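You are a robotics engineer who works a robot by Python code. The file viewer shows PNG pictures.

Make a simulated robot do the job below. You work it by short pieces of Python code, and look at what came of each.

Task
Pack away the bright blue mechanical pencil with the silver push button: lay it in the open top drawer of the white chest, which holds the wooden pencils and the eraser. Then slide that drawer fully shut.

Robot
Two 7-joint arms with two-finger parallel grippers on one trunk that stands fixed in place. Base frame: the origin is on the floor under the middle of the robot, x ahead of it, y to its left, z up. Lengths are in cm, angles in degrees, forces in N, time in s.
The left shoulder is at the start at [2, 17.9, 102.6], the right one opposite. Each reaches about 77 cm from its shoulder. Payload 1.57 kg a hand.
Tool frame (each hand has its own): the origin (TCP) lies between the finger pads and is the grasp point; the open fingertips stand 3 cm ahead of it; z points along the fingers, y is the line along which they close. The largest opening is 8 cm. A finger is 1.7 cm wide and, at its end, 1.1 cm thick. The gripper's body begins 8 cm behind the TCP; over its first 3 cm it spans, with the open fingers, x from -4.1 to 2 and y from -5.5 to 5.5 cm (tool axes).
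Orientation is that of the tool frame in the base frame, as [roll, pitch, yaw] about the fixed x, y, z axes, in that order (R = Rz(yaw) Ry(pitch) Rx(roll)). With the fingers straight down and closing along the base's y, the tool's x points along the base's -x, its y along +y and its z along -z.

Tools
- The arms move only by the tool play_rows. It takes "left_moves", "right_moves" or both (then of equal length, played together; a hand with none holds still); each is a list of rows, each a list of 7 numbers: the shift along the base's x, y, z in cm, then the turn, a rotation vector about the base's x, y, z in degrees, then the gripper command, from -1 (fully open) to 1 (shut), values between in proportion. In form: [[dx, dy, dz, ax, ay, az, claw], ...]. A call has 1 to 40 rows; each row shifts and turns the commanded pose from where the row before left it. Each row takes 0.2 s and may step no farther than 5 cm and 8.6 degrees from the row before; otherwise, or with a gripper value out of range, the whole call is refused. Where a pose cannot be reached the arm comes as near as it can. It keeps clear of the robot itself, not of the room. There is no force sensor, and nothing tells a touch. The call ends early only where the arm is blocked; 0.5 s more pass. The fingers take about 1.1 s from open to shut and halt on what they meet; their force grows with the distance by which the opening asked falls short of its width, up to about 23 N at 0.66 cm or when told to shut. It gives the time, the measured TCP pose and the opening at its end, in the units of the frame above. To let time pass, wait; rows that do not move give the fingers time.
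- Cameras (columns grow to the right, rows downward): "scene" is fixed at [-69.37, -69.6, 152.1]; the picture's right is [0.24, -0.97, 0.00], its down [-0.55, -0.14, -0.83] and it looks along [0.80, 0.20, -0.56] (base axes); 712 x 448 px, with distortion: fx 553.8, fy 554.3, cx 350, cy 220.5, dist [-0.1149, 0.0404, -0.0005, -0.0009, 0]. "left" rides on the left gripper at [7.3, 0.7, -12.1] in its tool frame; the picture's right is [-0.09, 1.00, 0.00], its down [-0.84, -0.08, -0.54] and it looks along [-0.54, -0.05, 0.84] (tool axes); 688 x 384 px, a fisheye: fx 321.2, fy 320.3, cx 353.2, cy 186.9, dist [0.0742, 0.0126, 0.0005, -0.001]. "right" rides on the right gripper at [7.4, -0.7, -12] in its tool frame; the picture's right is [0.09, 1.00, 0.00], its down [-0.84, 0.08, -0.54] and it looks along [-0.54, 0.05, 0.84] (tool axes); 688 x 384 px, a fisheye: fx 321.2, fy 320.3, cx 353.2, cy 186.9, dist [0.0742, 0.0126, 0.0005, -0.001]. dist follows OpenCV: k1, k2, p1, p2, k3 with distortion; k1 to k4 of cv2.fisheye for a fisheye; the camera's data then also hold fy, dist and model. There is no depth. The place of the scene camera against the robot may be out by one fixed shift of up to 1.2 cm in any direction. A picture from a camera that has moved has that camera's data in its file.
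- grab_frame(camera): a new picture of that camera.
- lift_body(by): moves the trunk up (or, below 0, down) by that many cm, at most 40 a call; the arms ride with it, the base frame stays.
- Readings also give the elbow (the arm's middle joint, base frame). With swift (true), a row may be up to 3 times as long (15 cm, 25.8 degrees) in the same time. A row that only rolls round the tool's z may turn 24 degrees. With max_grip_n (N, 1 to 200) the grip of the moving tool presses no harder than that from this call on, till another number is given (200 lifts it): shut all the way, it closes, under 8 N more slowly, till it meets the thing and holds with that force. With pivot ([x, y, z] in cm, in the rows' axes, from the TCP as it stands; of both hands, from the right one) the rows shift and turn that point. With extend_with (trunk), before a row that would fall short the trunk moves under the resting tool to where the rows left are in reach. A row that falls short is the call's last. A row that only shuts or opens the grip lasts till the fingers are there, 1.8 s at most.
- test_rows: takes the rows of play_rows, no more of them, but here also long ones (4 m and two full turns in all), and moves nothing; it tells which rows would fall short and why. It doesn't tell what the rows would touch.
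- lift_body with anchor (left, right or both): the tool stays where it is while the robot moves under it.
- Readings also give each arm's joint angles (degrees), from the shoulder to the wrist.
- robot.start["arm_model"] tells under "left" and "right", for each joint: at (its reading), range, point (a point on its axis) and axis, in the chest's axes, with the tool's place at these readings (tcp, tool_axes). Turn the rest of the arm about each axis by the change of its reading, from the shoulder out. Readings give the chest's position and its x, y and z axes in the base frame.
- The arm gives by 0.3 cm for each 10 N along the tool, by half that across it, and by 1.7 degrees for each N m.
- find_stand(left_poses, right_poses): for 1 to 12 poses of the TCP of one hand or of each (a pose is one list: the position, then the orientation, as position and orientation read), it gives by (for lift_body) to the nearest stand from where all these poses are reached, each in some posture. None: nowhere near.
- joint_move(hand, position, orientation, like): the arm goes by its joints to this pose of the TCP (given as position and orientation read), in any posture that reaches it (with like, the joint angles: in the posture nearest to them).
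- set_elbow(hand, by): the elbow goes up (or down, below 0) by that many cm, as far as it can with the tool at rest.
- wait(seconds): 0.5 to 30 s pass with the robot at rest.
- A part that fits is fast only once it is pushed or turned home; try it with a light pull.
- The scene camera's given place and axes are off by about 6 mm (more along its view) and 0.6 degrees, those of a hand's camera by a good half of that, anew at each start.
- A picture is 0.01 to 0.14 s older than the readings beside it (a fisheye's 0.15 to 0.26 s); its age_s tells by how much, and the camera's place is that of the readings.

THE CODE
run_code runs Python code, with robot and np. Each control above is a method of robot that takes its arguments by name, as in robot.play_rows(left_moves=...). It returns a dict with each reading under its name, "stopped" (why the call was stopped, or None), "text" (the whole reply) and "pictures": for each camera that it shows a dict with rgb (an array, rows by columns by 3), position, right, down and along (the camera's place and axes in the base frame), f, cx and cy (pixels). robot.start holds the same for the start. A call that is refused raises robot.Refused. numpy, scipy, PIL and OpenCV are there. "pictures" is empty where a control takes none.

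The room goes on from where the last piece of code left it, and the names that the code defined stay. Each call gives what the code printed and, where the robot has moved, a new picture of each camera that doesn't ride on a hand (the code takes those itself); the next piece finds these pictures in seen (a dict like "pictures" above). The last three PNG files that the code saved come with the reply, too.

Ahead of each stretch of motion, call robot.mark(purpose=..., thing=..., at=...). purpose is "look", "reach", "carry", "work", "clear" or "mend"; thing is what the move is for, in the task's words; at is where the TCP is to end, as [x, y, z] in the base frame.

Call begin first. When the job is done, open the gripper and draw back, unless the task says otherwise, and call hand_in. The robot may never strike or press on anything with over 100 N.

Request:
begin()

```text
The code runs in /workdir/runs/start0.
t: 0.0
left_position: [46.15, -4.08, 108.23]
left_orientation: [-179.9, 0.1, 180.0]
left_finger_gap: 7.99
left_joint angles: [120.9, -11.6, -88.6, 23.8, 107.9, -115.2, 39.8]
left_elbow: [26.17, 9.3, 116.93]
right_position: [23.91, -32.15, 105.38]
right_orientation: [-179.9, 0.0, 179.8]
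right_finger_gap: 7.99
right_joint angles: [9.3, 112.4, 27.0, 114.0, 127.6, -110.9, 34.9]
right_elbow: [2.26, -44.19, 115.21]
trunk travel left (down, up): [-7.9, 49.1]
chest position: [-0.05, -0.05, 102.5]
chest axes: [[1.0, -0.0004, 0.0], [0.0004, 1.0, 0.0], [0.0, 0.0, 1.0]]
at 0 s; pictures: scene
```

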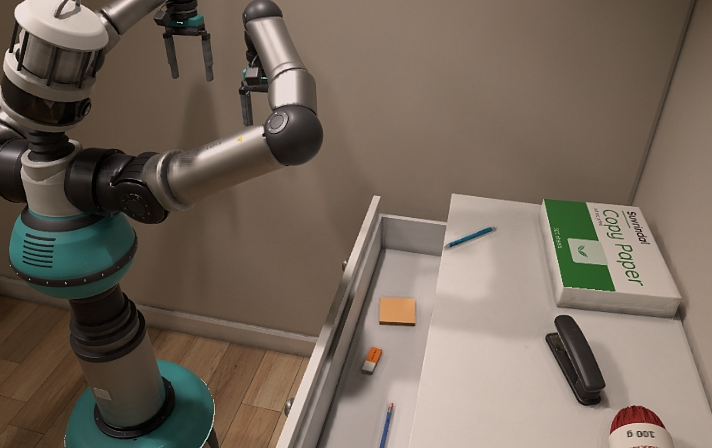

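```python
import numpy as np, cv2, json
from PIL import Image
print({k:v for k,v in robot.start.items() if k not in('pictures','text')})
print(robot.start['text'])
P={}
for c in ['scene','left','right']:
    r=robot.grab_frame(camera=c)
    p=r['pictures'][c]
    P[c]=p
    print(c,{k:v for k,v in p.items() if k!='rgb'})
    Image.fromarray(p['rgb']).resize((p['rgb'].shape[1]*2,p['rgb'].shape[0]*2),Image.LANCZOS).save(f'{c}0.png')
```

```text
{'stopped': None, 't': 0.0, 'left_position': [46.15, -4.08, 108.23], 'left_orientation': [-179.9, 0.1, 180.0], 'left_finger_gap': 7.99, 'left_joint angles': [120.9, -11.6, -88.6, 23.8, 107.9, -115.2, 39.8], 'left_elbow': [26.17, 9.3, 116.93], 'right_position': [23.91, -32.15, 105.38], 'right_orientation': [-179.9, 0.0, 179.8], 'right_finger_gap': 7.99, 'right_joint angles': [9.3, 112.4, 27.0, 114.0, 127.6, -110.9, 34.9], 'right_elbow': [2.26, -44.19, 115.21], 'trunk travel left (down, up)': [-7.9, 49.1], 'chest position': [-0.05, -0.05, 102.5], 'chest axes': [[1.0, -0.0004, 0.0], [0.0004, 1.0, 0.0], [0.0, 0.0, 1.0]], 'arm_model': {'left': {'at': [120.91, -11.59, -88.63, 23.82, 107.94, -115.17, 39.82], 'range': [[-66.0, 170.0], [-23.0, 147.0], [-147.0, 147.0], [2.0, 144.0], [-164.0, 164.0], [-115.0, 115.0], [-172.0, 172.0]], 'point': [[2.0, 11.32, 0.0], [2.0, 17.92, 0.0], [9.34, 16.17, 4.4], [25.95, 9.3, 14.42], [33.36, 6.62, 18.88], [46.06, -3.96, 26.69], [46.07, -3.97, 21.19]], 'axis': [[0.0, -1.0, 0.0], [-0.5137, 0.0, 0.858], [-0.8405, 0.2009, -0.5032], [0.5094, -0.0234, -0.8602], [-0.6944, 0.5792, -0.427], [-0.6404, -0.768, -0.0004], [-0.0017, 0.001, 1.0]], 'slides': [False, False, False, False, False, False, False], 'tcp': [46.09, -3.98, 5.69], 'tool_axes': [[-1.0, 0.0, -0.0017], [0.0, 1.0, -0.001], [0.0017, -0.001, -1.0]]}, 'right':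 {'at': [9.31, 112.4, 26.97, 113.95, 127.6, -110.94, 34.88], 'range': [[-66.0, 170.0], [-23.0, 147.0], [-147.0, 147.0], [2.0, 144.0], [-164.0, 164.0], [-115.0, 115.0], [-172.0, 172.0]], 'point': [[2.0, -11.32, 0.0], [2.0, -17.92, 0.0], [1.46, -26.0, 3.28], [2.5, -44.36, 12.53], [9.87, -41.96, 17.22], [23.89, -32.21, 23.75], [23.89, -32.22, 18.25]], 'axis': [[0.0, -1.0, 0.0], [-0.9868, 0.0, -0.1618], [-0.0617, -0.9246, 0.376], [-0.5809, 0.3396, 0.7397], [0.7668, 0.5333, 0.3573], [0.5709, -0.821, 0.0004], [0.0001, -0.0004, -1.0]], 'slides': [False, False, False, False, False, False, False], 'tcp': [23.89, -32.22, 2.75], 'tool_axes': [[-1.0, 0.0012, -0.0001], [0.0012, 1.0, -0.0004], [0.0001, -0.0004, -1.0]]}}}
t: 0.0
left_position: [46.15, -4.08, 108.23]
left_orientation: [-179.9, 0.1, 180.0]
left_finger_gap: 7.99
left_joint angles: [120.9, -11.6, -88.6, 23.8, 107.9, -115.2, 39.8]
left_elbow: [26.17, 9.3, 116.93]
right_position: [23.91, -32.15, 105.38]
right_orientation: [-179.9, 0.0, 179.8]
right_finger_gap: 7.99
right_joint angles: [9.3, 112.4, 27.0, 114.0, 127.6, -110.9, 34.9]
right_elbow: [2.26, -44.19, 115.21]
trunk travel left (down, up): [-7.9, 49.1]
chest position: [-0.05, -0.05, 102.5]
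chest axes: [[1.0, -0.0004, 0.0], [0.0004, 1.0, 0.0], [0.0, 0.0, 1.0]]
scene {'position': array([-69.37, -69.6 , 152.1 ]), 'right': array([ 0.2441, -0.9698,  0.    ]), 'down': array([-0.547 , -0.1377, -0.8257]), 'along': array([ 0.8007,  0.2015, -0.5641]), 'f': 553.8, 'cx': 350.0, 'cy': 220.5, 'fy': 554.3, 'dist': array([-0.1149,  0.0404, -0.0005, -0.0009,  0.    ]), 'model': 'radial', 'age_s': 0.036}
left {'position': array([ 38.46,  -3.12, 120.28]), 'right': array([ 0.0921,  0.9957, -0.0024]), 'down': array([ 0.836 , -0.076 ,  0.5433]), 'along': array([ 0.5408, -0.052 , -0.8395]), 'f': 321.2, 'cx': 353.2, 'cy': 186.9, 'fy': 320.3, 'dist': array([ 0.0742,  0.0126,  0.0005, -0.001 ]), 'model': 'fisheye', 'age_s': 0.222}
right {'position': array([ 16.67, -32.89, 117.48]), 'right': array([-0.0899,  0.996 ,  0.    ]), 'down': array([0.8382, 0.0757, 0.5402]), 'along': array([ 0.538 ,  0.0486, -0.8415]), 'f': 321.2, 'cx': 353.2, 'cy': 186.9, 'fy': 320.3, 'dist': array([ 0.0742,  0.0126,  0.0005, -0.001 ]), 'model': 'fisheye', 'age_s': 0.202}
at 0 s; pictures: scene0.png, left0.png, right0.png
```

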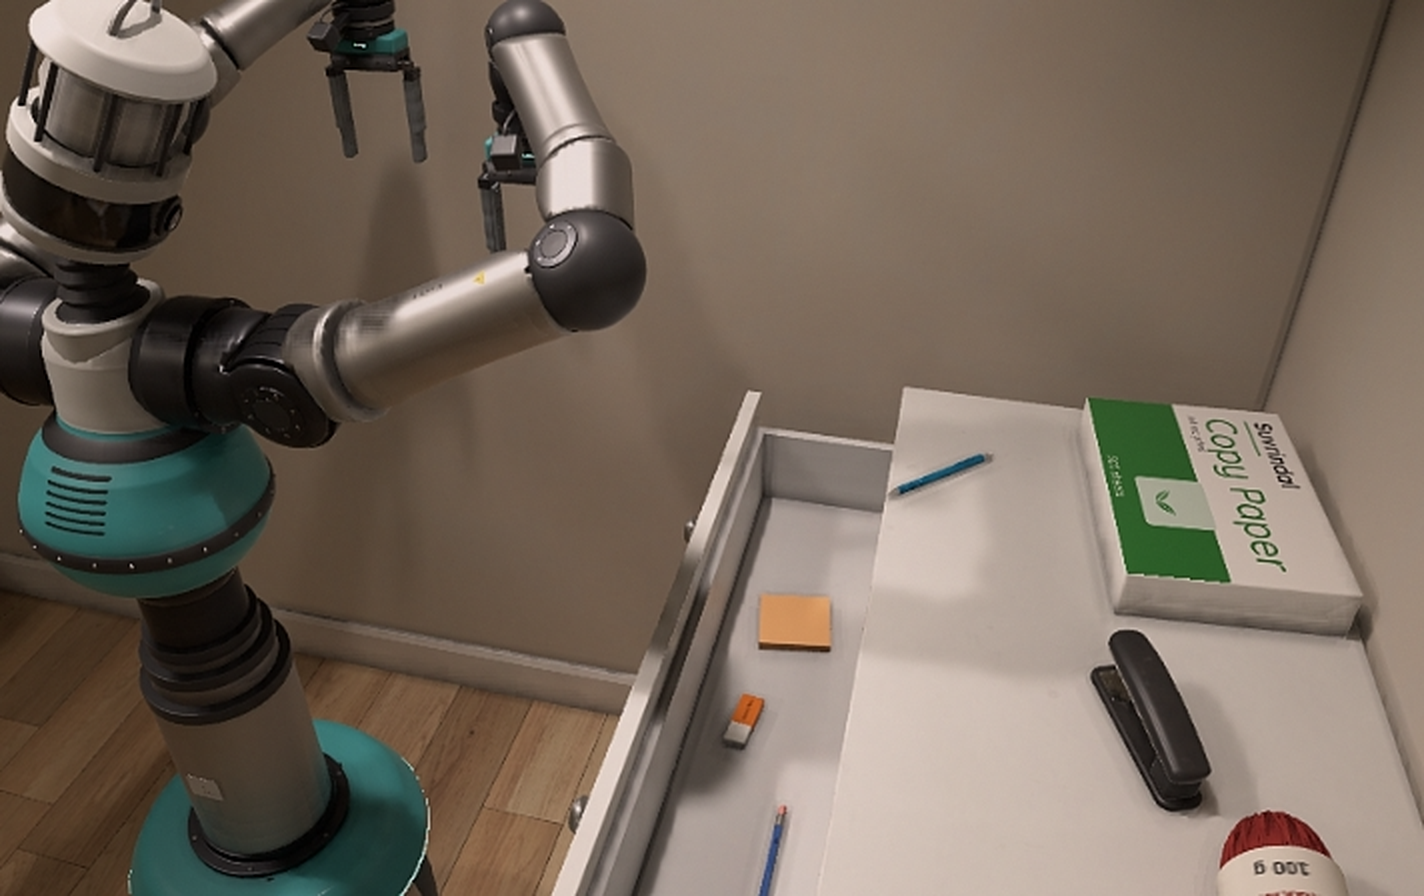

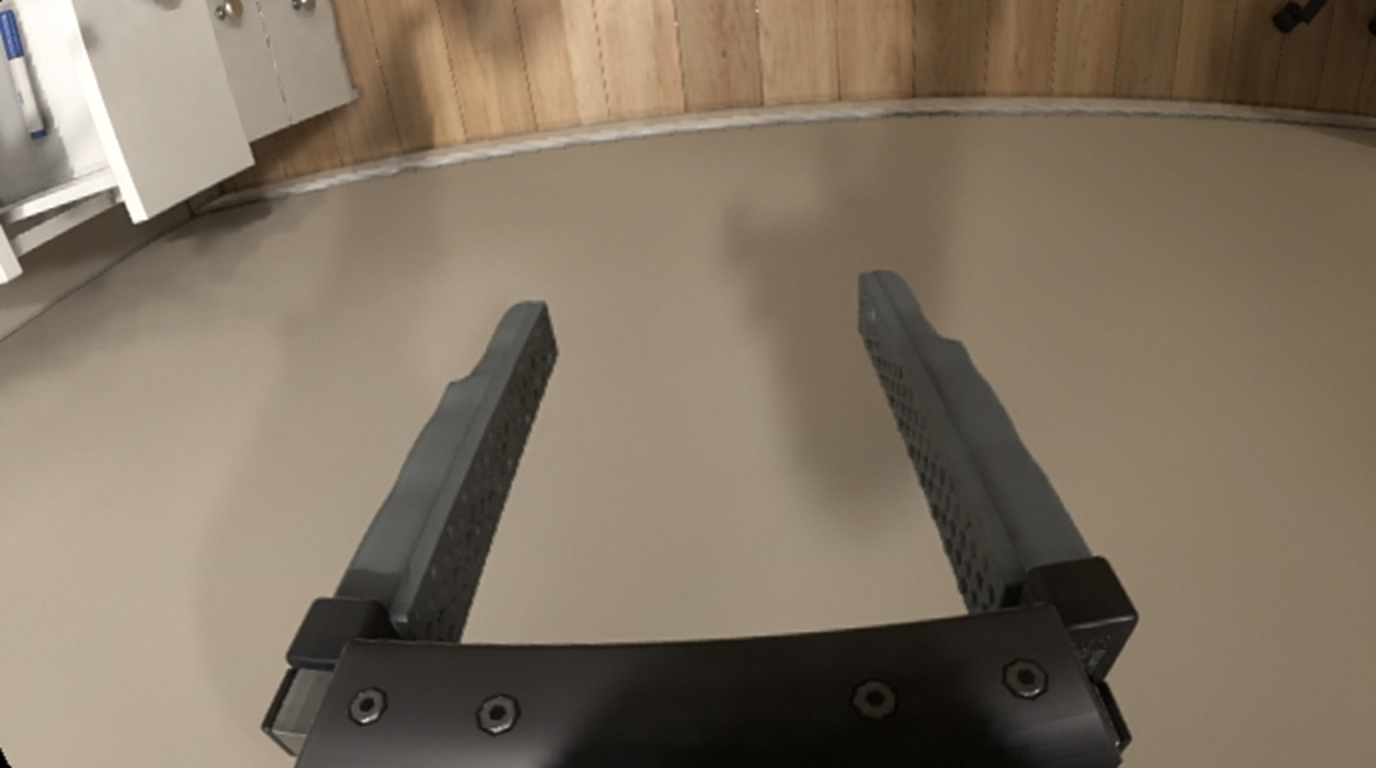

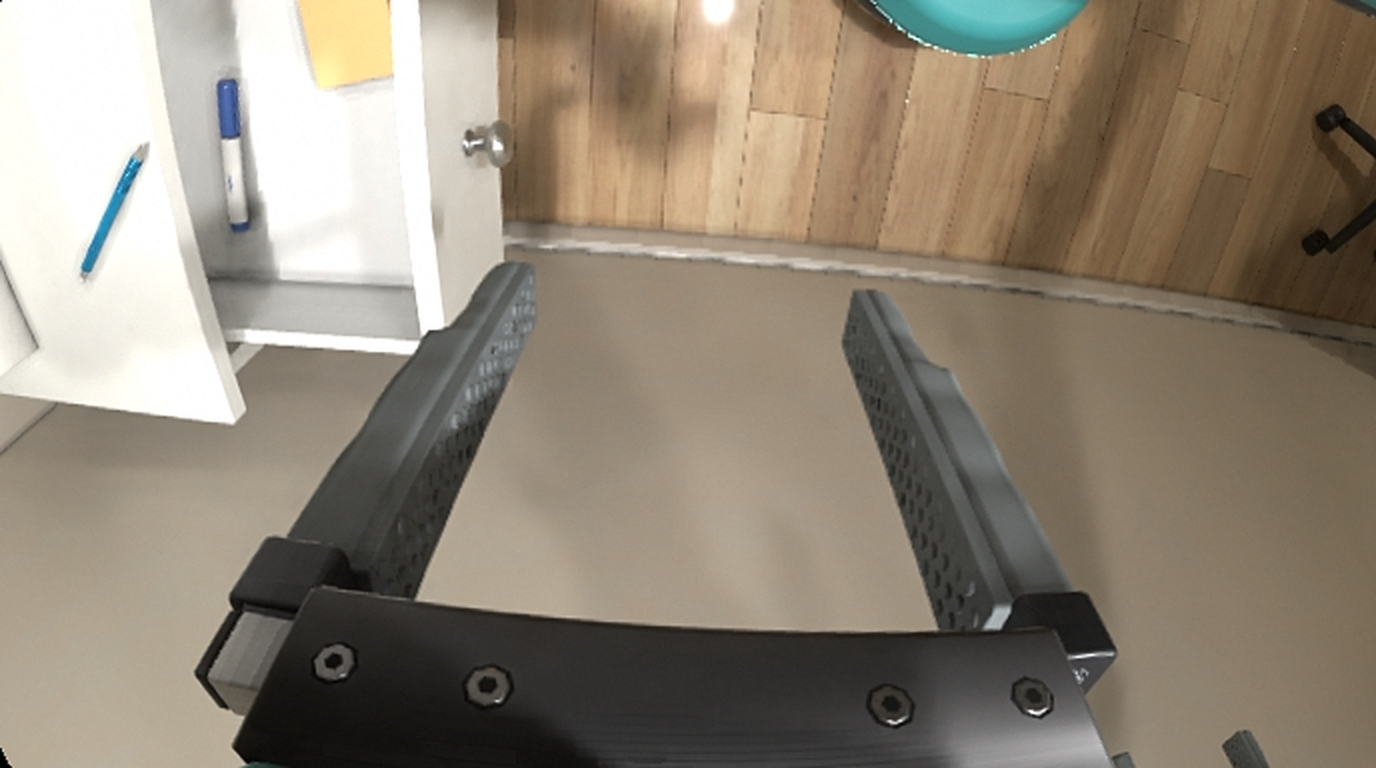

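```python
def ray(p,uv):
    K=np.array([[p['f'],0,p['cx']],[0,p['fy'],p['cy']],[0,0,1.]])
    pt=np.array(uv,float).reshape(1,1,2)
    if p['model']=='fisheye':
        n=cv2.fisheye.undistortPoints(pt,K,np.array(p['dist'],float).reshape(4,1))[0,0]
    else:
        n=cv2.undistortPoints(pt,K,np.array(p['dist'],float))[0,0]
    d=n[0]*p['right']+n[1]*p['down']+p['along']
    return np.array(p['position'],float),d/np.linalg.norm(d)
def proj(p,X):
    X=np.atleast_2d(np.array(X,float))-p['position']
    c=np.stack([X@p['right'],X@p['down'],X@p['along']],1)
    K=np.array([[p['f'],0,p['cx']],[0,p['fy'],p['cy']],[0,0,1.]])
    if p['model']=='fisheye':
        u,_=cv2.fisheye.projectPoints(c.reshape(-1,1,3),np.zeros(3),np.zeros(3),K,np.array(p['dist'],float).reshape(4,1))
    else:
        u,_=cv2.projectPoints(c.reshape(-1,1,3),np.zeros(3),np.zeros(3),K,np.array(p['dist'],float))
    return u.reshape(-1,2)
def tri(*obs):
    A=np.zeros((3,3));b=np.zeros(3);R=[]
    for p,uv in obs:
        o,d=ray(p,uv);M=np.eye(3)-np.outer(d,d);A+=M;b+=M@o;R.append((o,M))
    X=np.linalg.solve(A,b)
    return X.round(2),[round(float(np.linalg.norm(M@(X-o))),2) for o,M in R]
def onz(p,uv,z,ax=2):
    o,d=ray(p,uv);return (o+d*(z-o[ax])/d[ax]).round(2)
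def crop(p,box,s,name,gamma=1):
    im=Image.fromarray(p['rgb']).crop(box)
    im=im.resize((im.width*s,im.height*s),Image.BICUBIC)
    if gamma!=1:
        im=Image.fromarray((255*(np.array(im)/255.)**gamma).astype(np.uint8))
    im.save(name)
h=lambda u,v:((u+.5)/2-.5,(v+.5)/2-.5)
S,Rr,L=P['scene'],P['right'],P['left']
print('tip',tri((S,h(890,496)),(Rr,h(147,143))))
print('btn',tri((S,h(992,457)),(Rr,h(83,280))))
print('top corner',tri((S,h(904,388)),(Rr,h(235,423))))
print('knob',tri((S,h(690,528)),(Rr,h(498,143))))
print('front corner',tri((S,h(749,392)),(L,h(146,219))))
print('front corner in',tri((S,h(761,393)),(L,h(133,223))))
print('note corner',tri((S,h(760,595)),(Rr,h(392,75))),tri((S,h(830,597)),(Rr,h(319,88))))
crop(S,(400,180,530,280),8,'a.png')
crop(Rr,(0,0,280,230),5,'b.png',2)
crop(S,(260,180,460,448),5,'c.png')
```

```text
tip (array([ 23.97, -66.71,  83.49]), [0.58, 0.58])
btn (array([ 33.65, -76.77,  83.62]), [0.61, 0.61])
top corner (array([ 45.22, -65.98,  83.84]), [0.55, 0.55])
knob (array([ 26.28, -45.42,  73.5 ]), [1.24, 1.24])
front corner (array([ 45.32, -47.31,  80.36]), [0.6, 0.6])
front corner in (array([ 45.33, -48.81,  80.45]), [0.6, 0.6])
note corner (array([ 21.95, -54.72,  69.43]), [1.47, 1.47]) (array([ 23.17, -61.84,  69.23]), [0.86, 0.86])
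at 0 s; pictures: a.png, b.png, c.png
```

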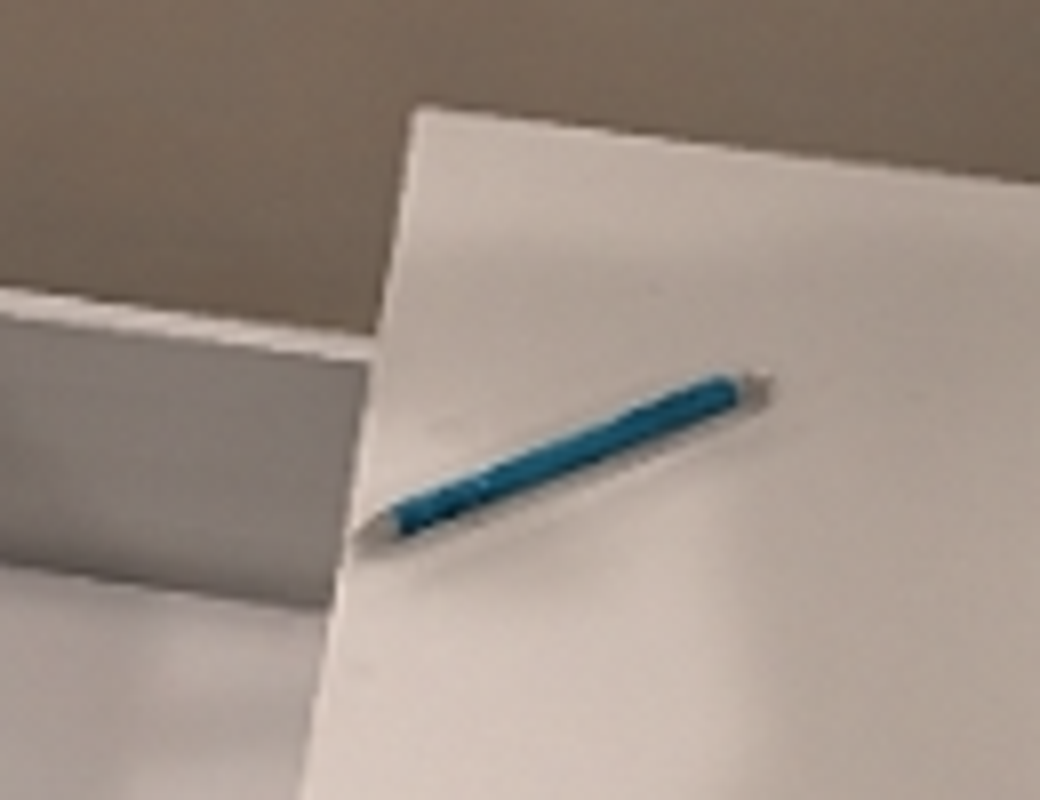

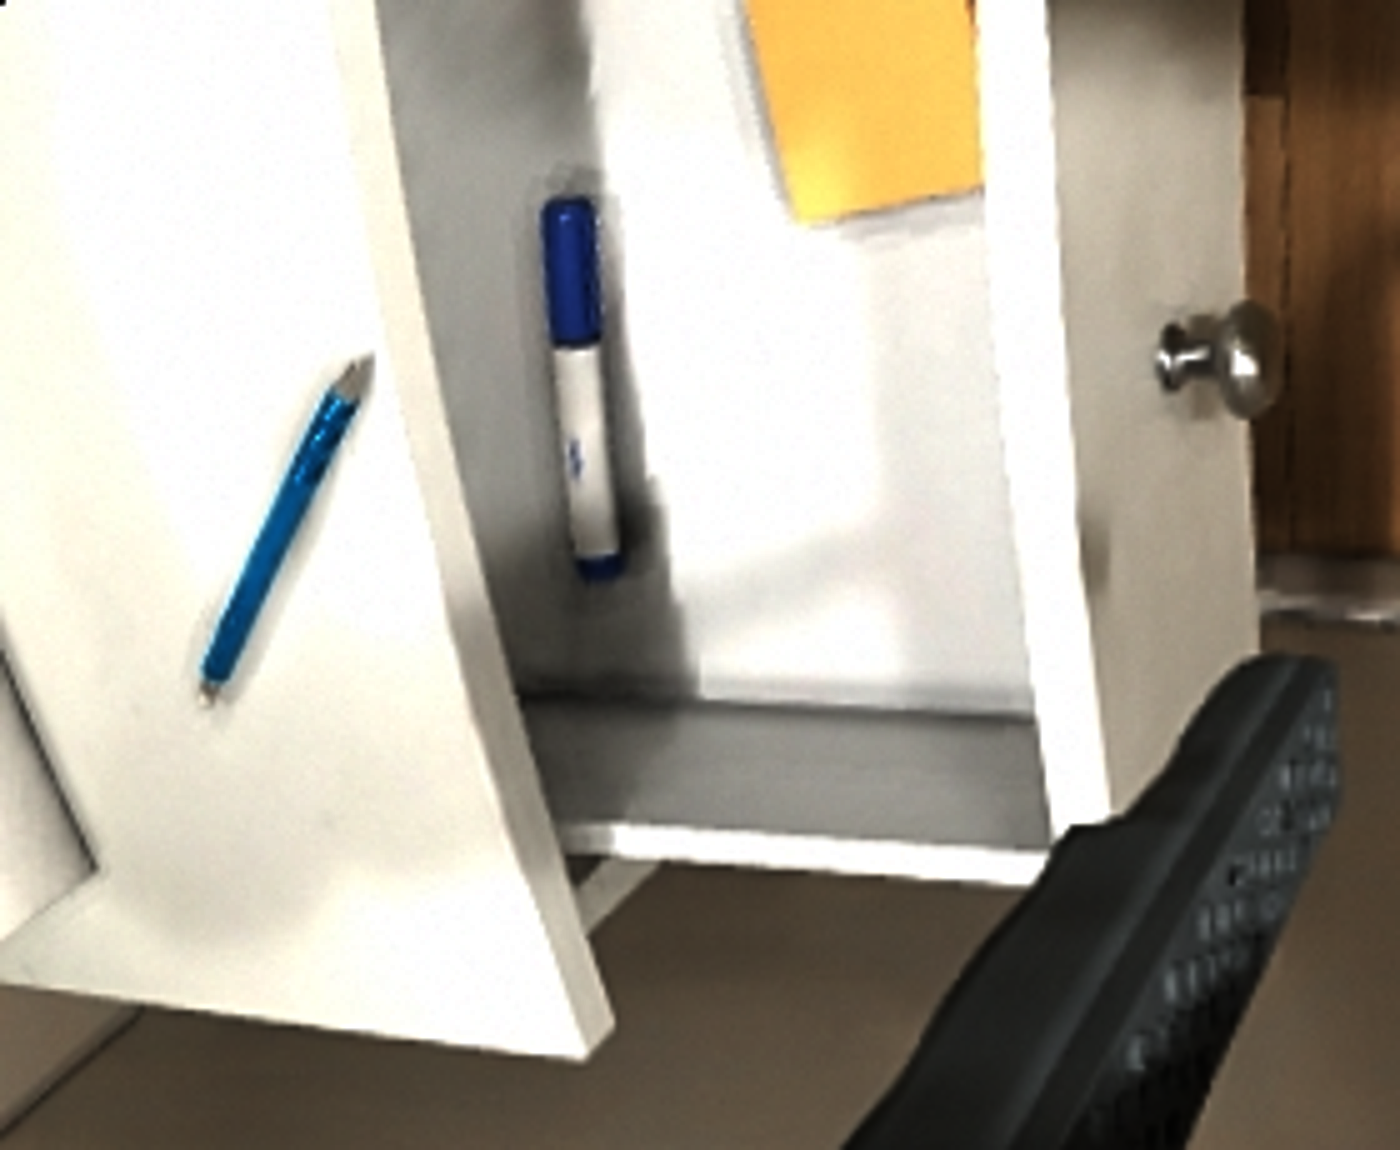

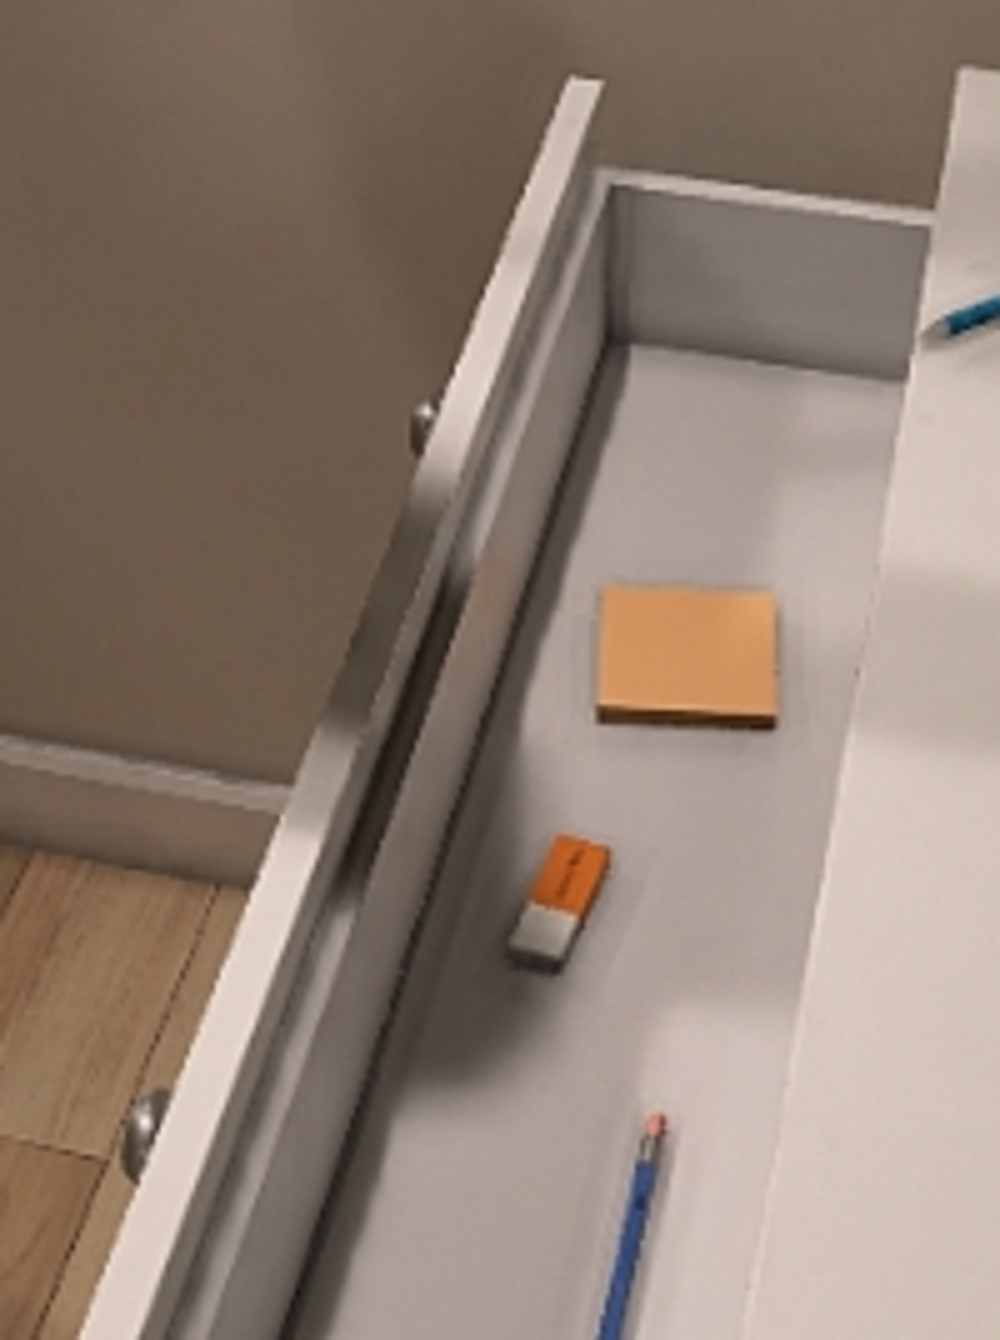

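```python
from scipy.spatial.transform import Rotation as Rot, Slerp
def Rof(o): return Rot.from_euler('xyz',o,degrees=True)
Rdown=Rof([180,0,180])
def Rtool(az,tilt):
    # fingers lean toward the azimuth az (deg), closing line level and across it
    return Rot.from_euler('z',az,degrees=True)*Rot.from_euler('y',-tilt,degrees=True)*Rdown
print(Rtool(-46,20).as_matrix().round(2))
cur={'p':np.array(robot.start['right_position']),'R':Rof(robot.start['right_orientation']),'g':-1}
def row(p0,R0,p1,R1,g):
    return [*map(float,np.array(p1)-p0),*map(float,(R1*R0.inv()).as_rotvec(degrees=True)),float(g)]
for tilt in [10,15,20,25]:
    R=Rtool(-46,tilt);z=R.as_matrix()[:,2]
    tip=np.array([28.8,-71.7,83.4]);g=tip-3*z
    pre=g-7*z
    R2=Rtool(0,tilt);z2=R2.as_matrix()[:,2]
    pl=np.array([32.5,-57.5,69])-3*z2
    seq=[(cur['p'],cur['R']),(pre,R),(g,R),(g+[0,0,5],R),(pl+[0,0,18],R2),(pl,R2)]
    rows=[row(*seq[i],*seq[i+1],0) for i in range(len(seq)-1)]
    print(tilt,robot.test_rows(right_moves=rows)['text'])
```

```text
[[-0.65  0.72  0.24]
 [ 0.68  0.69 -0.25]
 [-0.34  0.   -0.94]]
10 right hand would fall short: row 3 (row 3: the arm is stretched; short by 4.0 cm and 0.0 degrees; another posture of the arm reaches the last pose; with extend_with the robot looks for a place from which the rows are in reach)
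15 every row is in reach
20 every row is in reach
25 every row is in reach
at 0 s; pictures: scene
```

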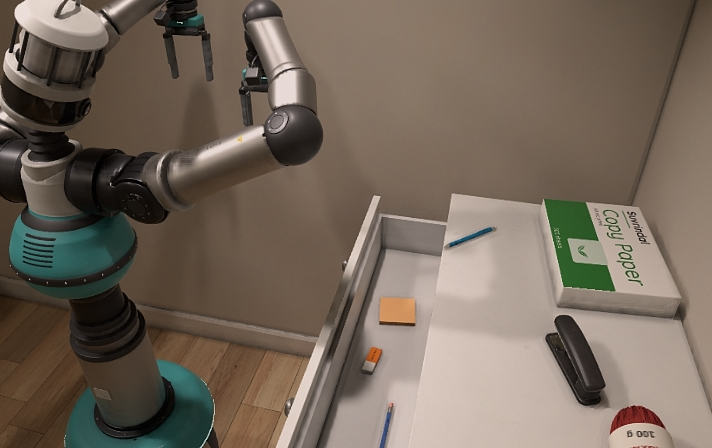

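```python
def path(wps,step=3.0,astep=6.0,ease=True):
    # wps: list of (p,R,g); smooth rows through them from the commanded pose
    pts=[(cur['p'],cur['R'],cur['g'])]+[(np.array(p,float),R,g) for p,R,g in wps]
    L=[max(np.linalg.norm(b[0]-a[0])/step,np.degrees((b[1]*a[1].inv()).magnitude())/astep,1e-6) for a,b in zip(pts,pts[1:])]
    s=np.r_[0,np.cumsum(L)]
    n=int(np.ceil(s[-1]))+(2 if ease else 0)
    w=np.ones(n)
    if ease and n>=4: w[0]=w[-1]=.35;w[1]=w[-2]=.75
    t=np.minimum(np.cumsum(w)/w.sum()*s[-1],s[-1])
    sl=Slerp(s,Rot.concatenate([q[1] for q in pts]))
    PP=np.array([q[0] for q in pts]);G=[q[2] for q in pts]
    rows=[];p0,R0=cur['p'],cur['R']
    for ti in t:
        p1=np.array([np.interp(ti,s,PP[:,k]) for k in range(3)]);R1=sl(ti)
        rows.append(row(p0,R0,p1,R1,np.interp(ti,s,G)));p0,R0=p1,R1
    return rows,pts[-1]
def go(wps,step=3.0,astep=6.0,ease=True,**kw):
    rows,last=path(wps,step,astep,ease)
    r=robot.play_rows(right_moves=rows,**kw)
    cur['p'],cur['R'],cur['g']=last
    print(len(rows),'rows; stopped',r['stopped'],'pos',r['right_position'],'aim',np.round(cur['p'],2),'ori',r['right_orientation'],'gap',r['right_finger_gap'],'joints',r['right_joint angles'],'elbow',r['right_elbow'],'chest',r.get('chest position'))
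    return r
def shot(name,cam='right',s=2,gamma=1):
    p=robot.grab_frame(camera=cam)['pictures'][cam];P[name]=p
    crop(p,(0,0,p['rgb'].shape[1],p['rgb'].shape[0]),s,name+'.png',gamma);return p
Rg=Rtool(-46,20);zg=Rg.as_matrix()[:,2]
gp=np.array([28.8,-71.7,83.4])-3*zg
pre=gp-7.5*zg
robot.mark(purpose='reach',thing='bright blue mechanical pencil',at=[float(v) for v in gp])
r=go([(pre,Rg,0)],step=3.5)
print(r['text'])
import time;time.sleep(.4)
R1=shot('r1',gamma=1.5)
```

```text
14 rows; stopped None pos [26.28, -69.14, 93.52] aim [ 26.31 -69.12  93.27] ori [179.7, 19.9, 134.1] gap 4.02 joints [35.3, 102.7, -29.8, 61.5, 92.7, -80.7, 11.0] elbow [0.94, -46.6, 108.06] chest [-0.05, -0.05, 102.49]
t: 3.5
left_position: [46.15, -4.08, 108.23]
left_orientation: [-179.9, 0.1, 180.0]
left_finger_gap: 7.99
left_joint angles: [120.9, -11.7, -88.6, 23.6, 107.9, -115.2, 39.7]
left_elbow: [25.95, 9.12, 116.9]
right_position: [26.28, -69.14, 93.52]
right_orientation: [179.7, 19.9, 134.1]
right_finger_gap: 4.02
right_joint angles: [35.3, 102.7, -29.8, 61.5, 92.7, -80.7, 11.0]
right_elbow: [0.94, -46.6, 108.06]
right joints allow a turn about the tool's z of: [160.0, -180.0]
trunk travel left (down, up): [-7.9, 49.1]
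chest position: [-0.05, -0.05, 102.49]
chest axes: [[1.0, 0.0, 0.0], [0.0, 1.0, 0.0], [0.0, 0.0, 1.0]]
at 4 s; pictures: scene, r1.png
```

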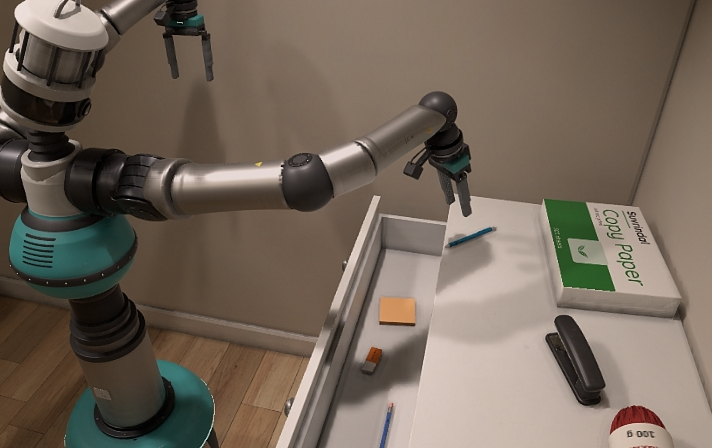

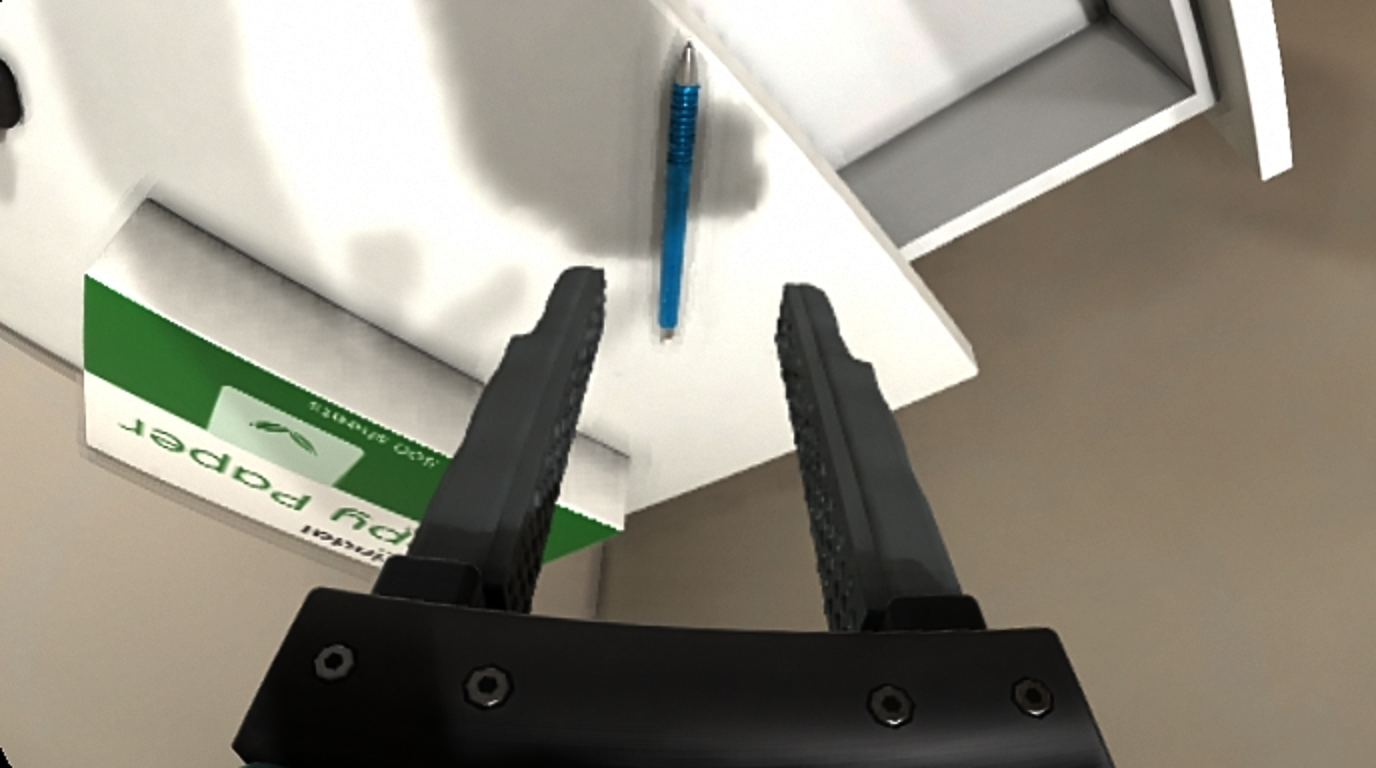

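```python
time.sleep(.3)
r=robot.grab_frame(camera='right');R1=r['pictures']['right'];P['r1']=R1
print(r.get('right_position'),r.get('right_orientation'),{k:v for k,v in R1.items() if k!='rgb'})
S1=robot.grab_frame(camera='scene')['pictures']['scene']
crop(R1,(270,0,430,200),6,'a.png',1.3)
crop(Rr,(20,50,140,225),7,'b.png',2)
crop(S1,(410,150,520,260),9,'c.png')
c5=lambda u,v:((u+.5)/5-.5,(v+.5)/5-.5)
print('tip',tri((R1,h(689,42)),(Rr,c5(373,353))))
print('cone',tri((R1,h(686,85)),(Rr,c5(345,395))))
print('blue end',tri((R1,h(668,327)),(Rr,c5(215,682))))
print('corner',tri((R1,h(977,374)),(Rr,c5(586,1059))))
print('paper corner',tri((R1,h(629,457)),(Rr,c5(98,872))))
print('front',tri((R1,h(1292,166)),(L,h(146,219))), tri((R1,h(1292,166)),(S,h(749,392))))
```

```text
None None {'position': array([ 17.89, -61.51, 102.28]), 'right': array([ 0.6539,  0.7561, -0.0273]), 'down': array([ 0.4719, -0.3794,  0.7959]), 'along': array([ 0.5915, -0.5332, -0.6049]), 'f': 321.2, 'cx': 353.2, 'cy': 186.9, 'fy': 320.3, 'dist': array([ 0.0742,  0.0126,  0.0005, -0.001 ]), 'model': 'fisheye', 'age_s': 0.203}
tip (array([ 24.09, -68.09,  82.49]), [0.35, 0.35])
cone (array([ 25.09, -69.11,  82.77]), [0.36, 0.36])
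blue end (array([ 34.04, -78.64,  82.06]), [0.32, 0.32])
corner (array([ 47.19, -68.24,  82.01]), [0.27, 0.27])
paper corner (array([ 42.32, -90.31,  81.25]), [0.18, 0.18])
front (array([ 45.71, -48.98,  79.34]), [0.22, 0.22]) (array([ 50.7 , -46.24,  75.67]), [0.72, 0.72])
at 4 s; pictures: a.png, b.png, c.png
```

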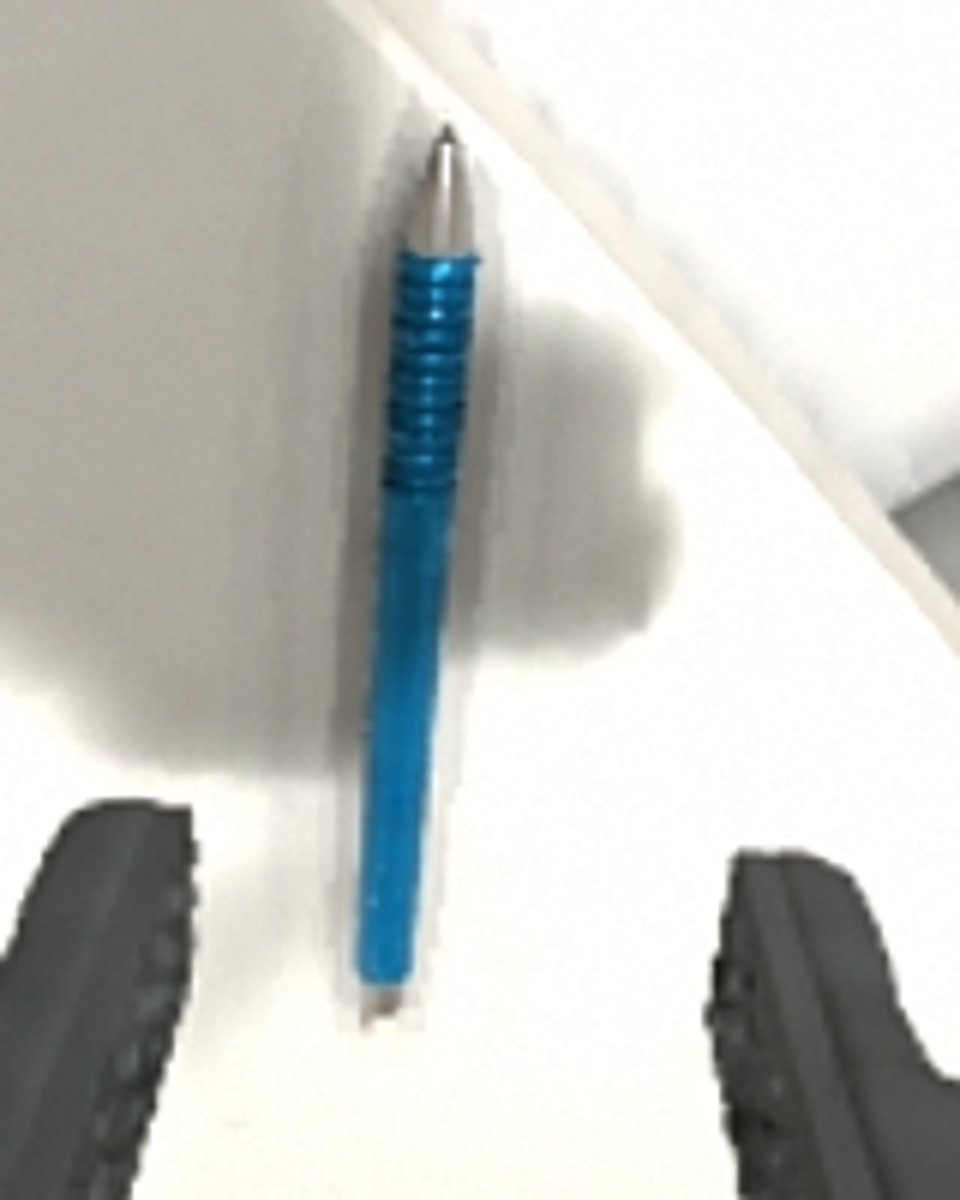

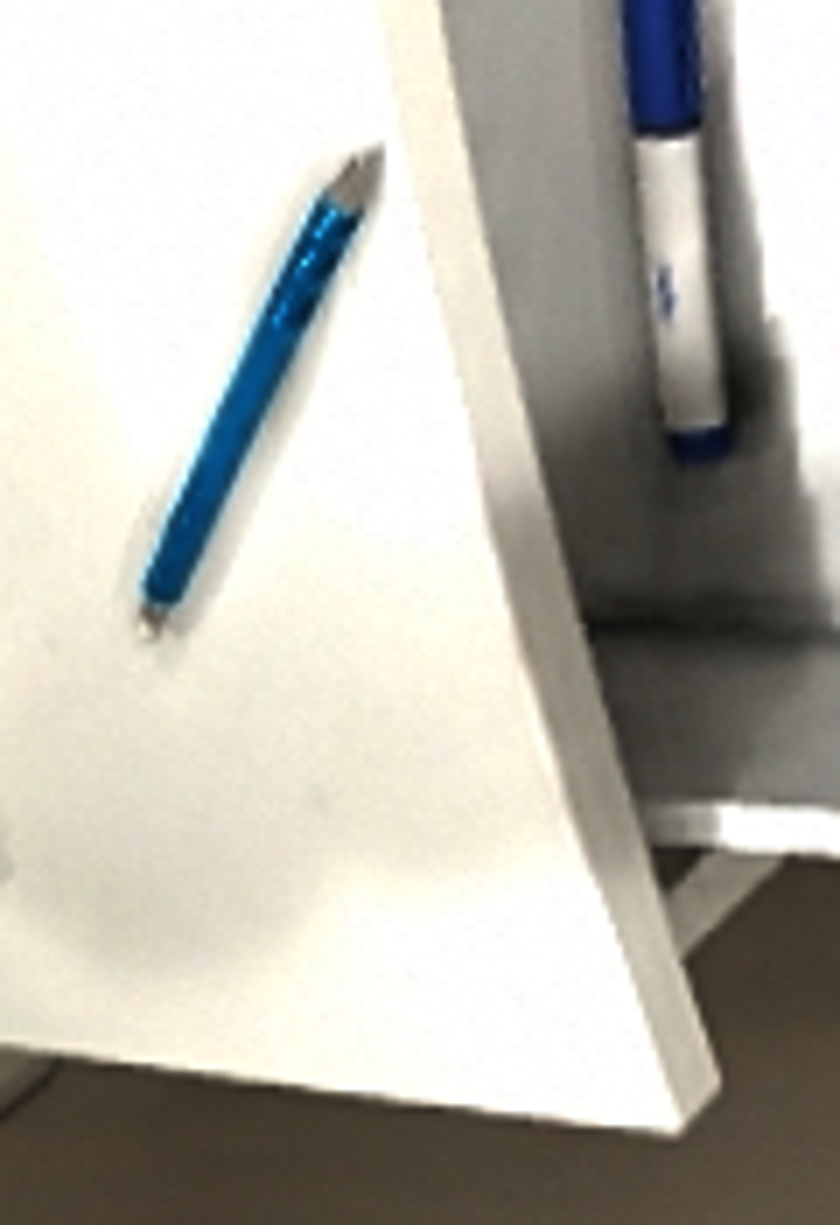

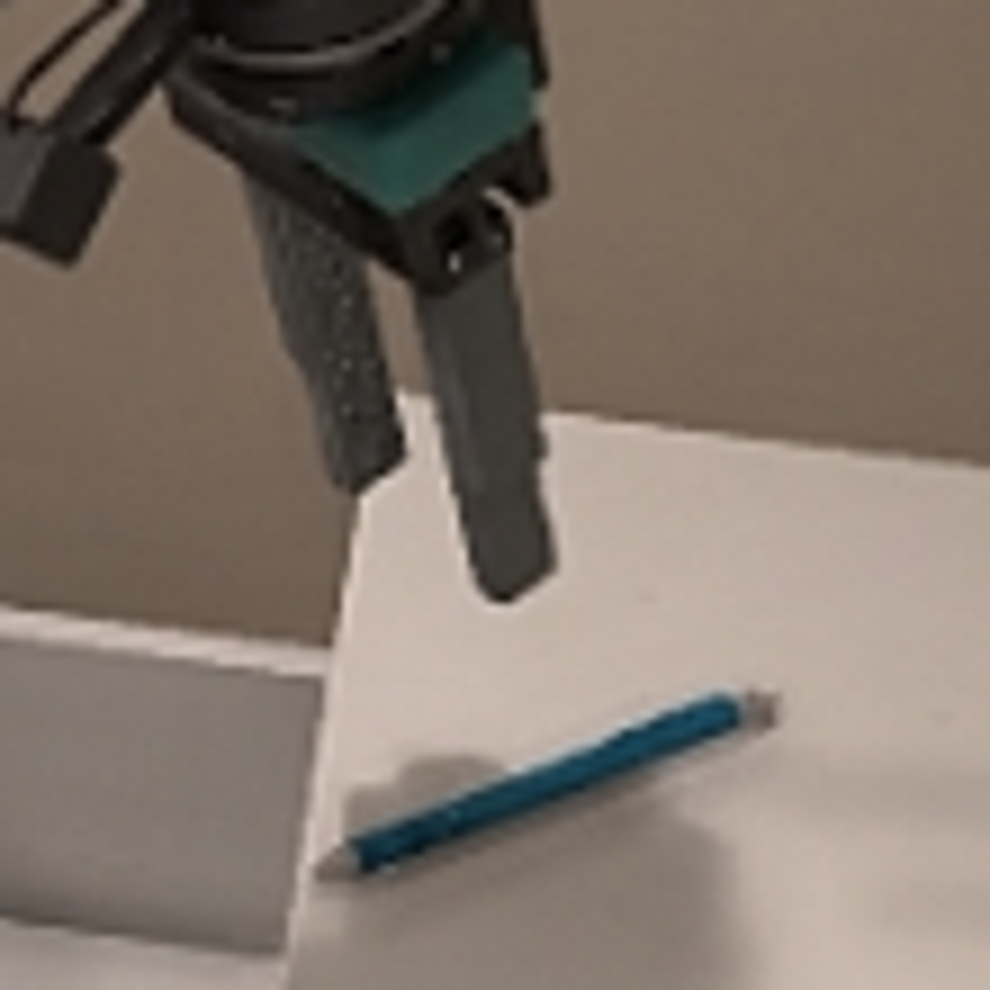

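```python
T0=(np.array(robot.start['right_position']),Rof(robot.start['right_orientation']))
T1=(np.array([26.28,-69.14,93.52]),Rof([179.7,19.9,134.1]))
TL=(np.array(robot.start['left_position']),Rof(robot.start['left_orientation']))
def tw(T,x): return T[0]+T[1].apply(x)
def overlay(p,pts,box,s,name,gamma=1):
    im=Image.fromarray(p['rgb']).crop(box);im=np.array(im.resize((im.width*s,im.height*s),Image.BICUBIC))
    im=np.ascontiguousarray((255*(im/255.)**gamma).astype(np.uint8))
    for u in proj(p,pts):
        cv2.circle(im,(int(round((u[0]-box[0]+.5)*s)),int(round((u[1]-box[1]+.5)*s))),3,(255,0,0),-1)
    Image.fromarray(im).save(name)
def fing(T,gap): return np.array([tw(T,[x,sy*(gap/2+t),3]) for x in(.85,-.85) for sy in(-1,1) for t in(0,1.1)])
overlay(R1,fing(T1,4.02),(250,110,450,210),7,'a.png',.7)
overlay(Rr,fing(T0,7.99),(210,110,490,210),5,'b.png',.7)
overlay(S1,fing(T1,4.02),(430,180,490,230),14,'c.png',.8)
print(proj(R1,fing(T1,4.02)).round(1));print(proj(Rr,fing(T0,7.99)).round(1));print(proj(S1,fing(T1,4.02)).round(1))
for p,T in((R1,T1),(Rr,T0)):
    print(T[1].inv().apply(p['position']-T[0]),T[1].inv().apply(p['along']),T[1].inv().apply(p['right']))
```

```text
[[314.9 136. ]
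 [293.6 134.5]
 [392.6 142.6]
 [413.2 144.5]
 [313.8 164.8]
 [293.6 163.3]
 [387.8 170.7]
 [407.5 172.4]]
[[278.2 127. ]
 [257.3 125.7]
 [432.6 140.3]
 [452.4 142.5]
 [278.8 156.5]
 [258.8 155. ]
 [426.  168.5]
 [445.  170.2]]
[[470.4 217.8]
 [474.  220.6]
 [457.7 208.3]
 [454.3 205.7]
 [476.9 213.2]
 [480.5 215.9]
 [464.  203.8]
 [460.6 201.3]]
[  7.66046746  -0.65195583 -12.09292322] [-0.54119846  0.04931612  0.83949428] [9.19605343e-02 9.95771084e-01 9.58239664e-04]
[  7.23737281  -0.78638512 -12.09864593] [-0.53782708  0.05194629  0.84141062] [ 0.09337614  0.99567861 -0.00173779]
at 4 s; pictures: a.png, b.png, c.png
```

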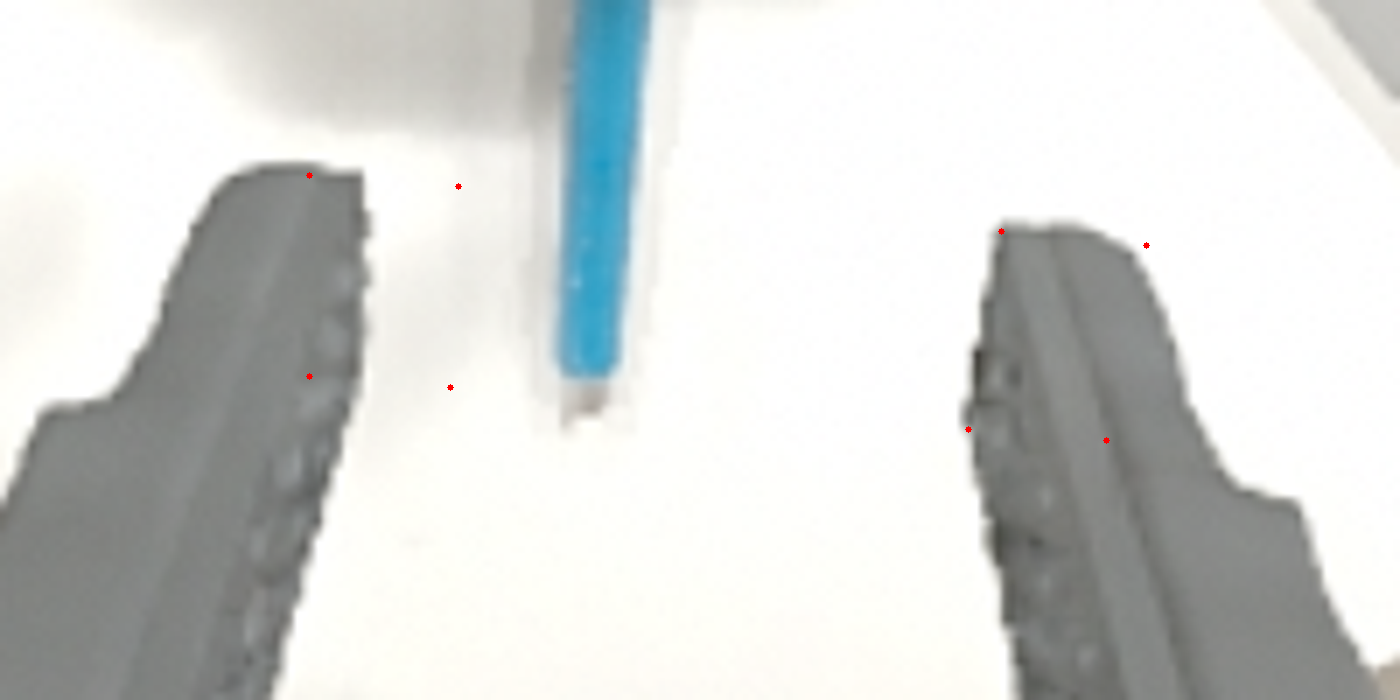

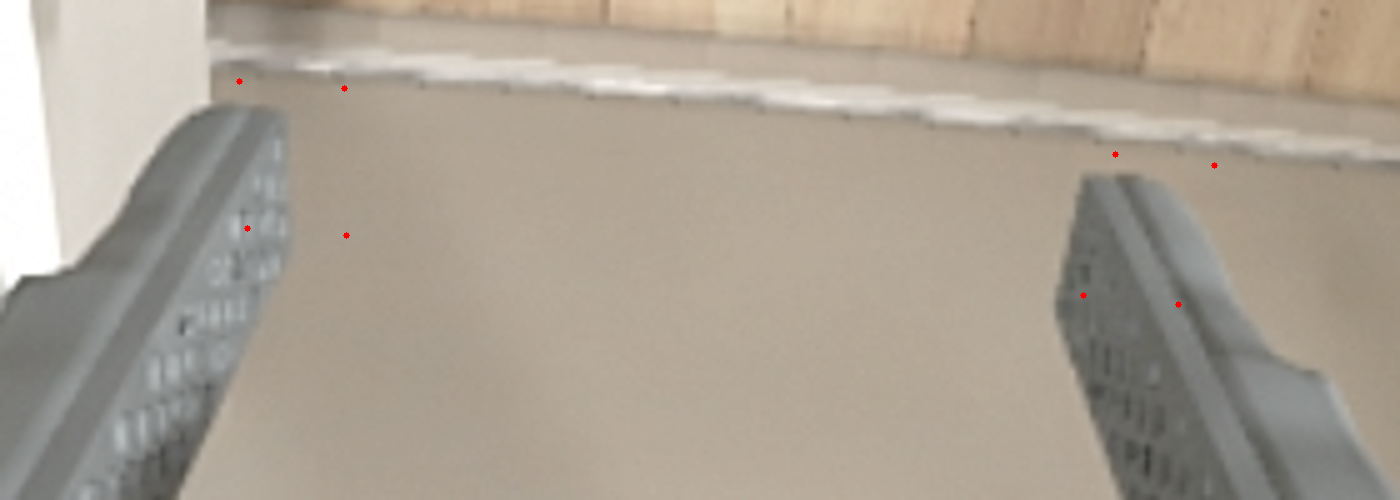

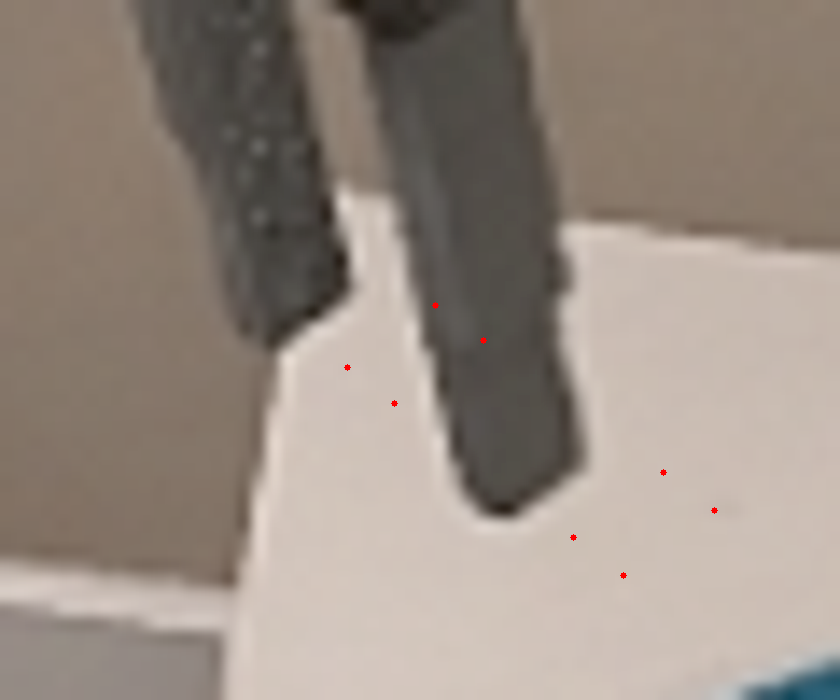

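```python
r=robot.wait(seconds=.5);print(r['text'])
q=robot.grab_frame(camera='right');print(q['text']);R1b=q['pictures']['right']
print({k:v for k,v in R1b.items() if k!='rgb'})
print(np.abs(R1b['rgb'].astype(float)-R1['rgb']).mean())
crop(R1b,(250,110,450,210),7,'a.png',.7)
crop(P['scene'],(150,10,280,135),8,'b.png',.7)
print(proj(S,fing(TL,7.99)).round(1));print(proj(S,fing(T0,7.99)).round(1))
overlay(S,np.r_[fing(TL,7.99),fing(T0,7.99)],(150,40,280,135),9,'b.png',.7)
```

```text
t: 4.0
left_position: [46.15, -4.09, 108.23]
left_orientation: [-179.9, 0.1, 180.0]
left_finger_gap: 7.99
left_joint angles: [120.9, -11.7, -88.6, 23.6, 107.9, -115.2, 39.7]
left_elbow: [25.95, 9.12, 116.9]
right_position: [26.29, -69.11, 93.49]
right_orientation: [179.7, 19.9, 134.1]
right_finger_gap: 4.02
right_joint angles: [35.3, 102.7, -29.8, 61.5, 92.7, -80.7, 11.1]
right_elbow: [0.94, -46.6, 108.06]
trunk travel left (down, up): [-7.9, 49.1]
chest position: [-0.05, -0.05, 102.49]
chest axes: [[1.0, 0.0, 0.0], [0.0, 1.0, 0.0], [0.0, 0.0, 1.0]]
taken
{'position': array([ 17.91, -61.49, 102.27]), 'right': array([ 0.6534,  0.7565, -0.0276]), 'down': array([ 0.4726, -0.3791,  0.7956]), 'along': array([ 0.5914, -0.5328, -0.6053]), 'f': 321.2, 'cx': 353.2, 'cy': 186.9, 'fy': 320.3, 'dist': array([ 0.0742,  0.0126,  0.0005, -0.001 ]), 'model': 'fisheye', 'age_s': 0.213}
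3.5042607901324287
[[217.4  84.3]
 [221.6  84.6]
 [187.5  81.9]
 [183.5  81.6]
 [220.5  81.8]
 [224.6  82.2]
 [190.8  79.5]
 [186.8  79.2]]
[[299.8 148.8]
 [305.1 149.4]
 [262.  144.5]
 [256.9 143.9]
 [302.5 145. ]
 [307.8 145.6]
 [265.1 140.8]
 [260.1 140.2]]
at 4 s; pictures: scene, a.png, b.png
```

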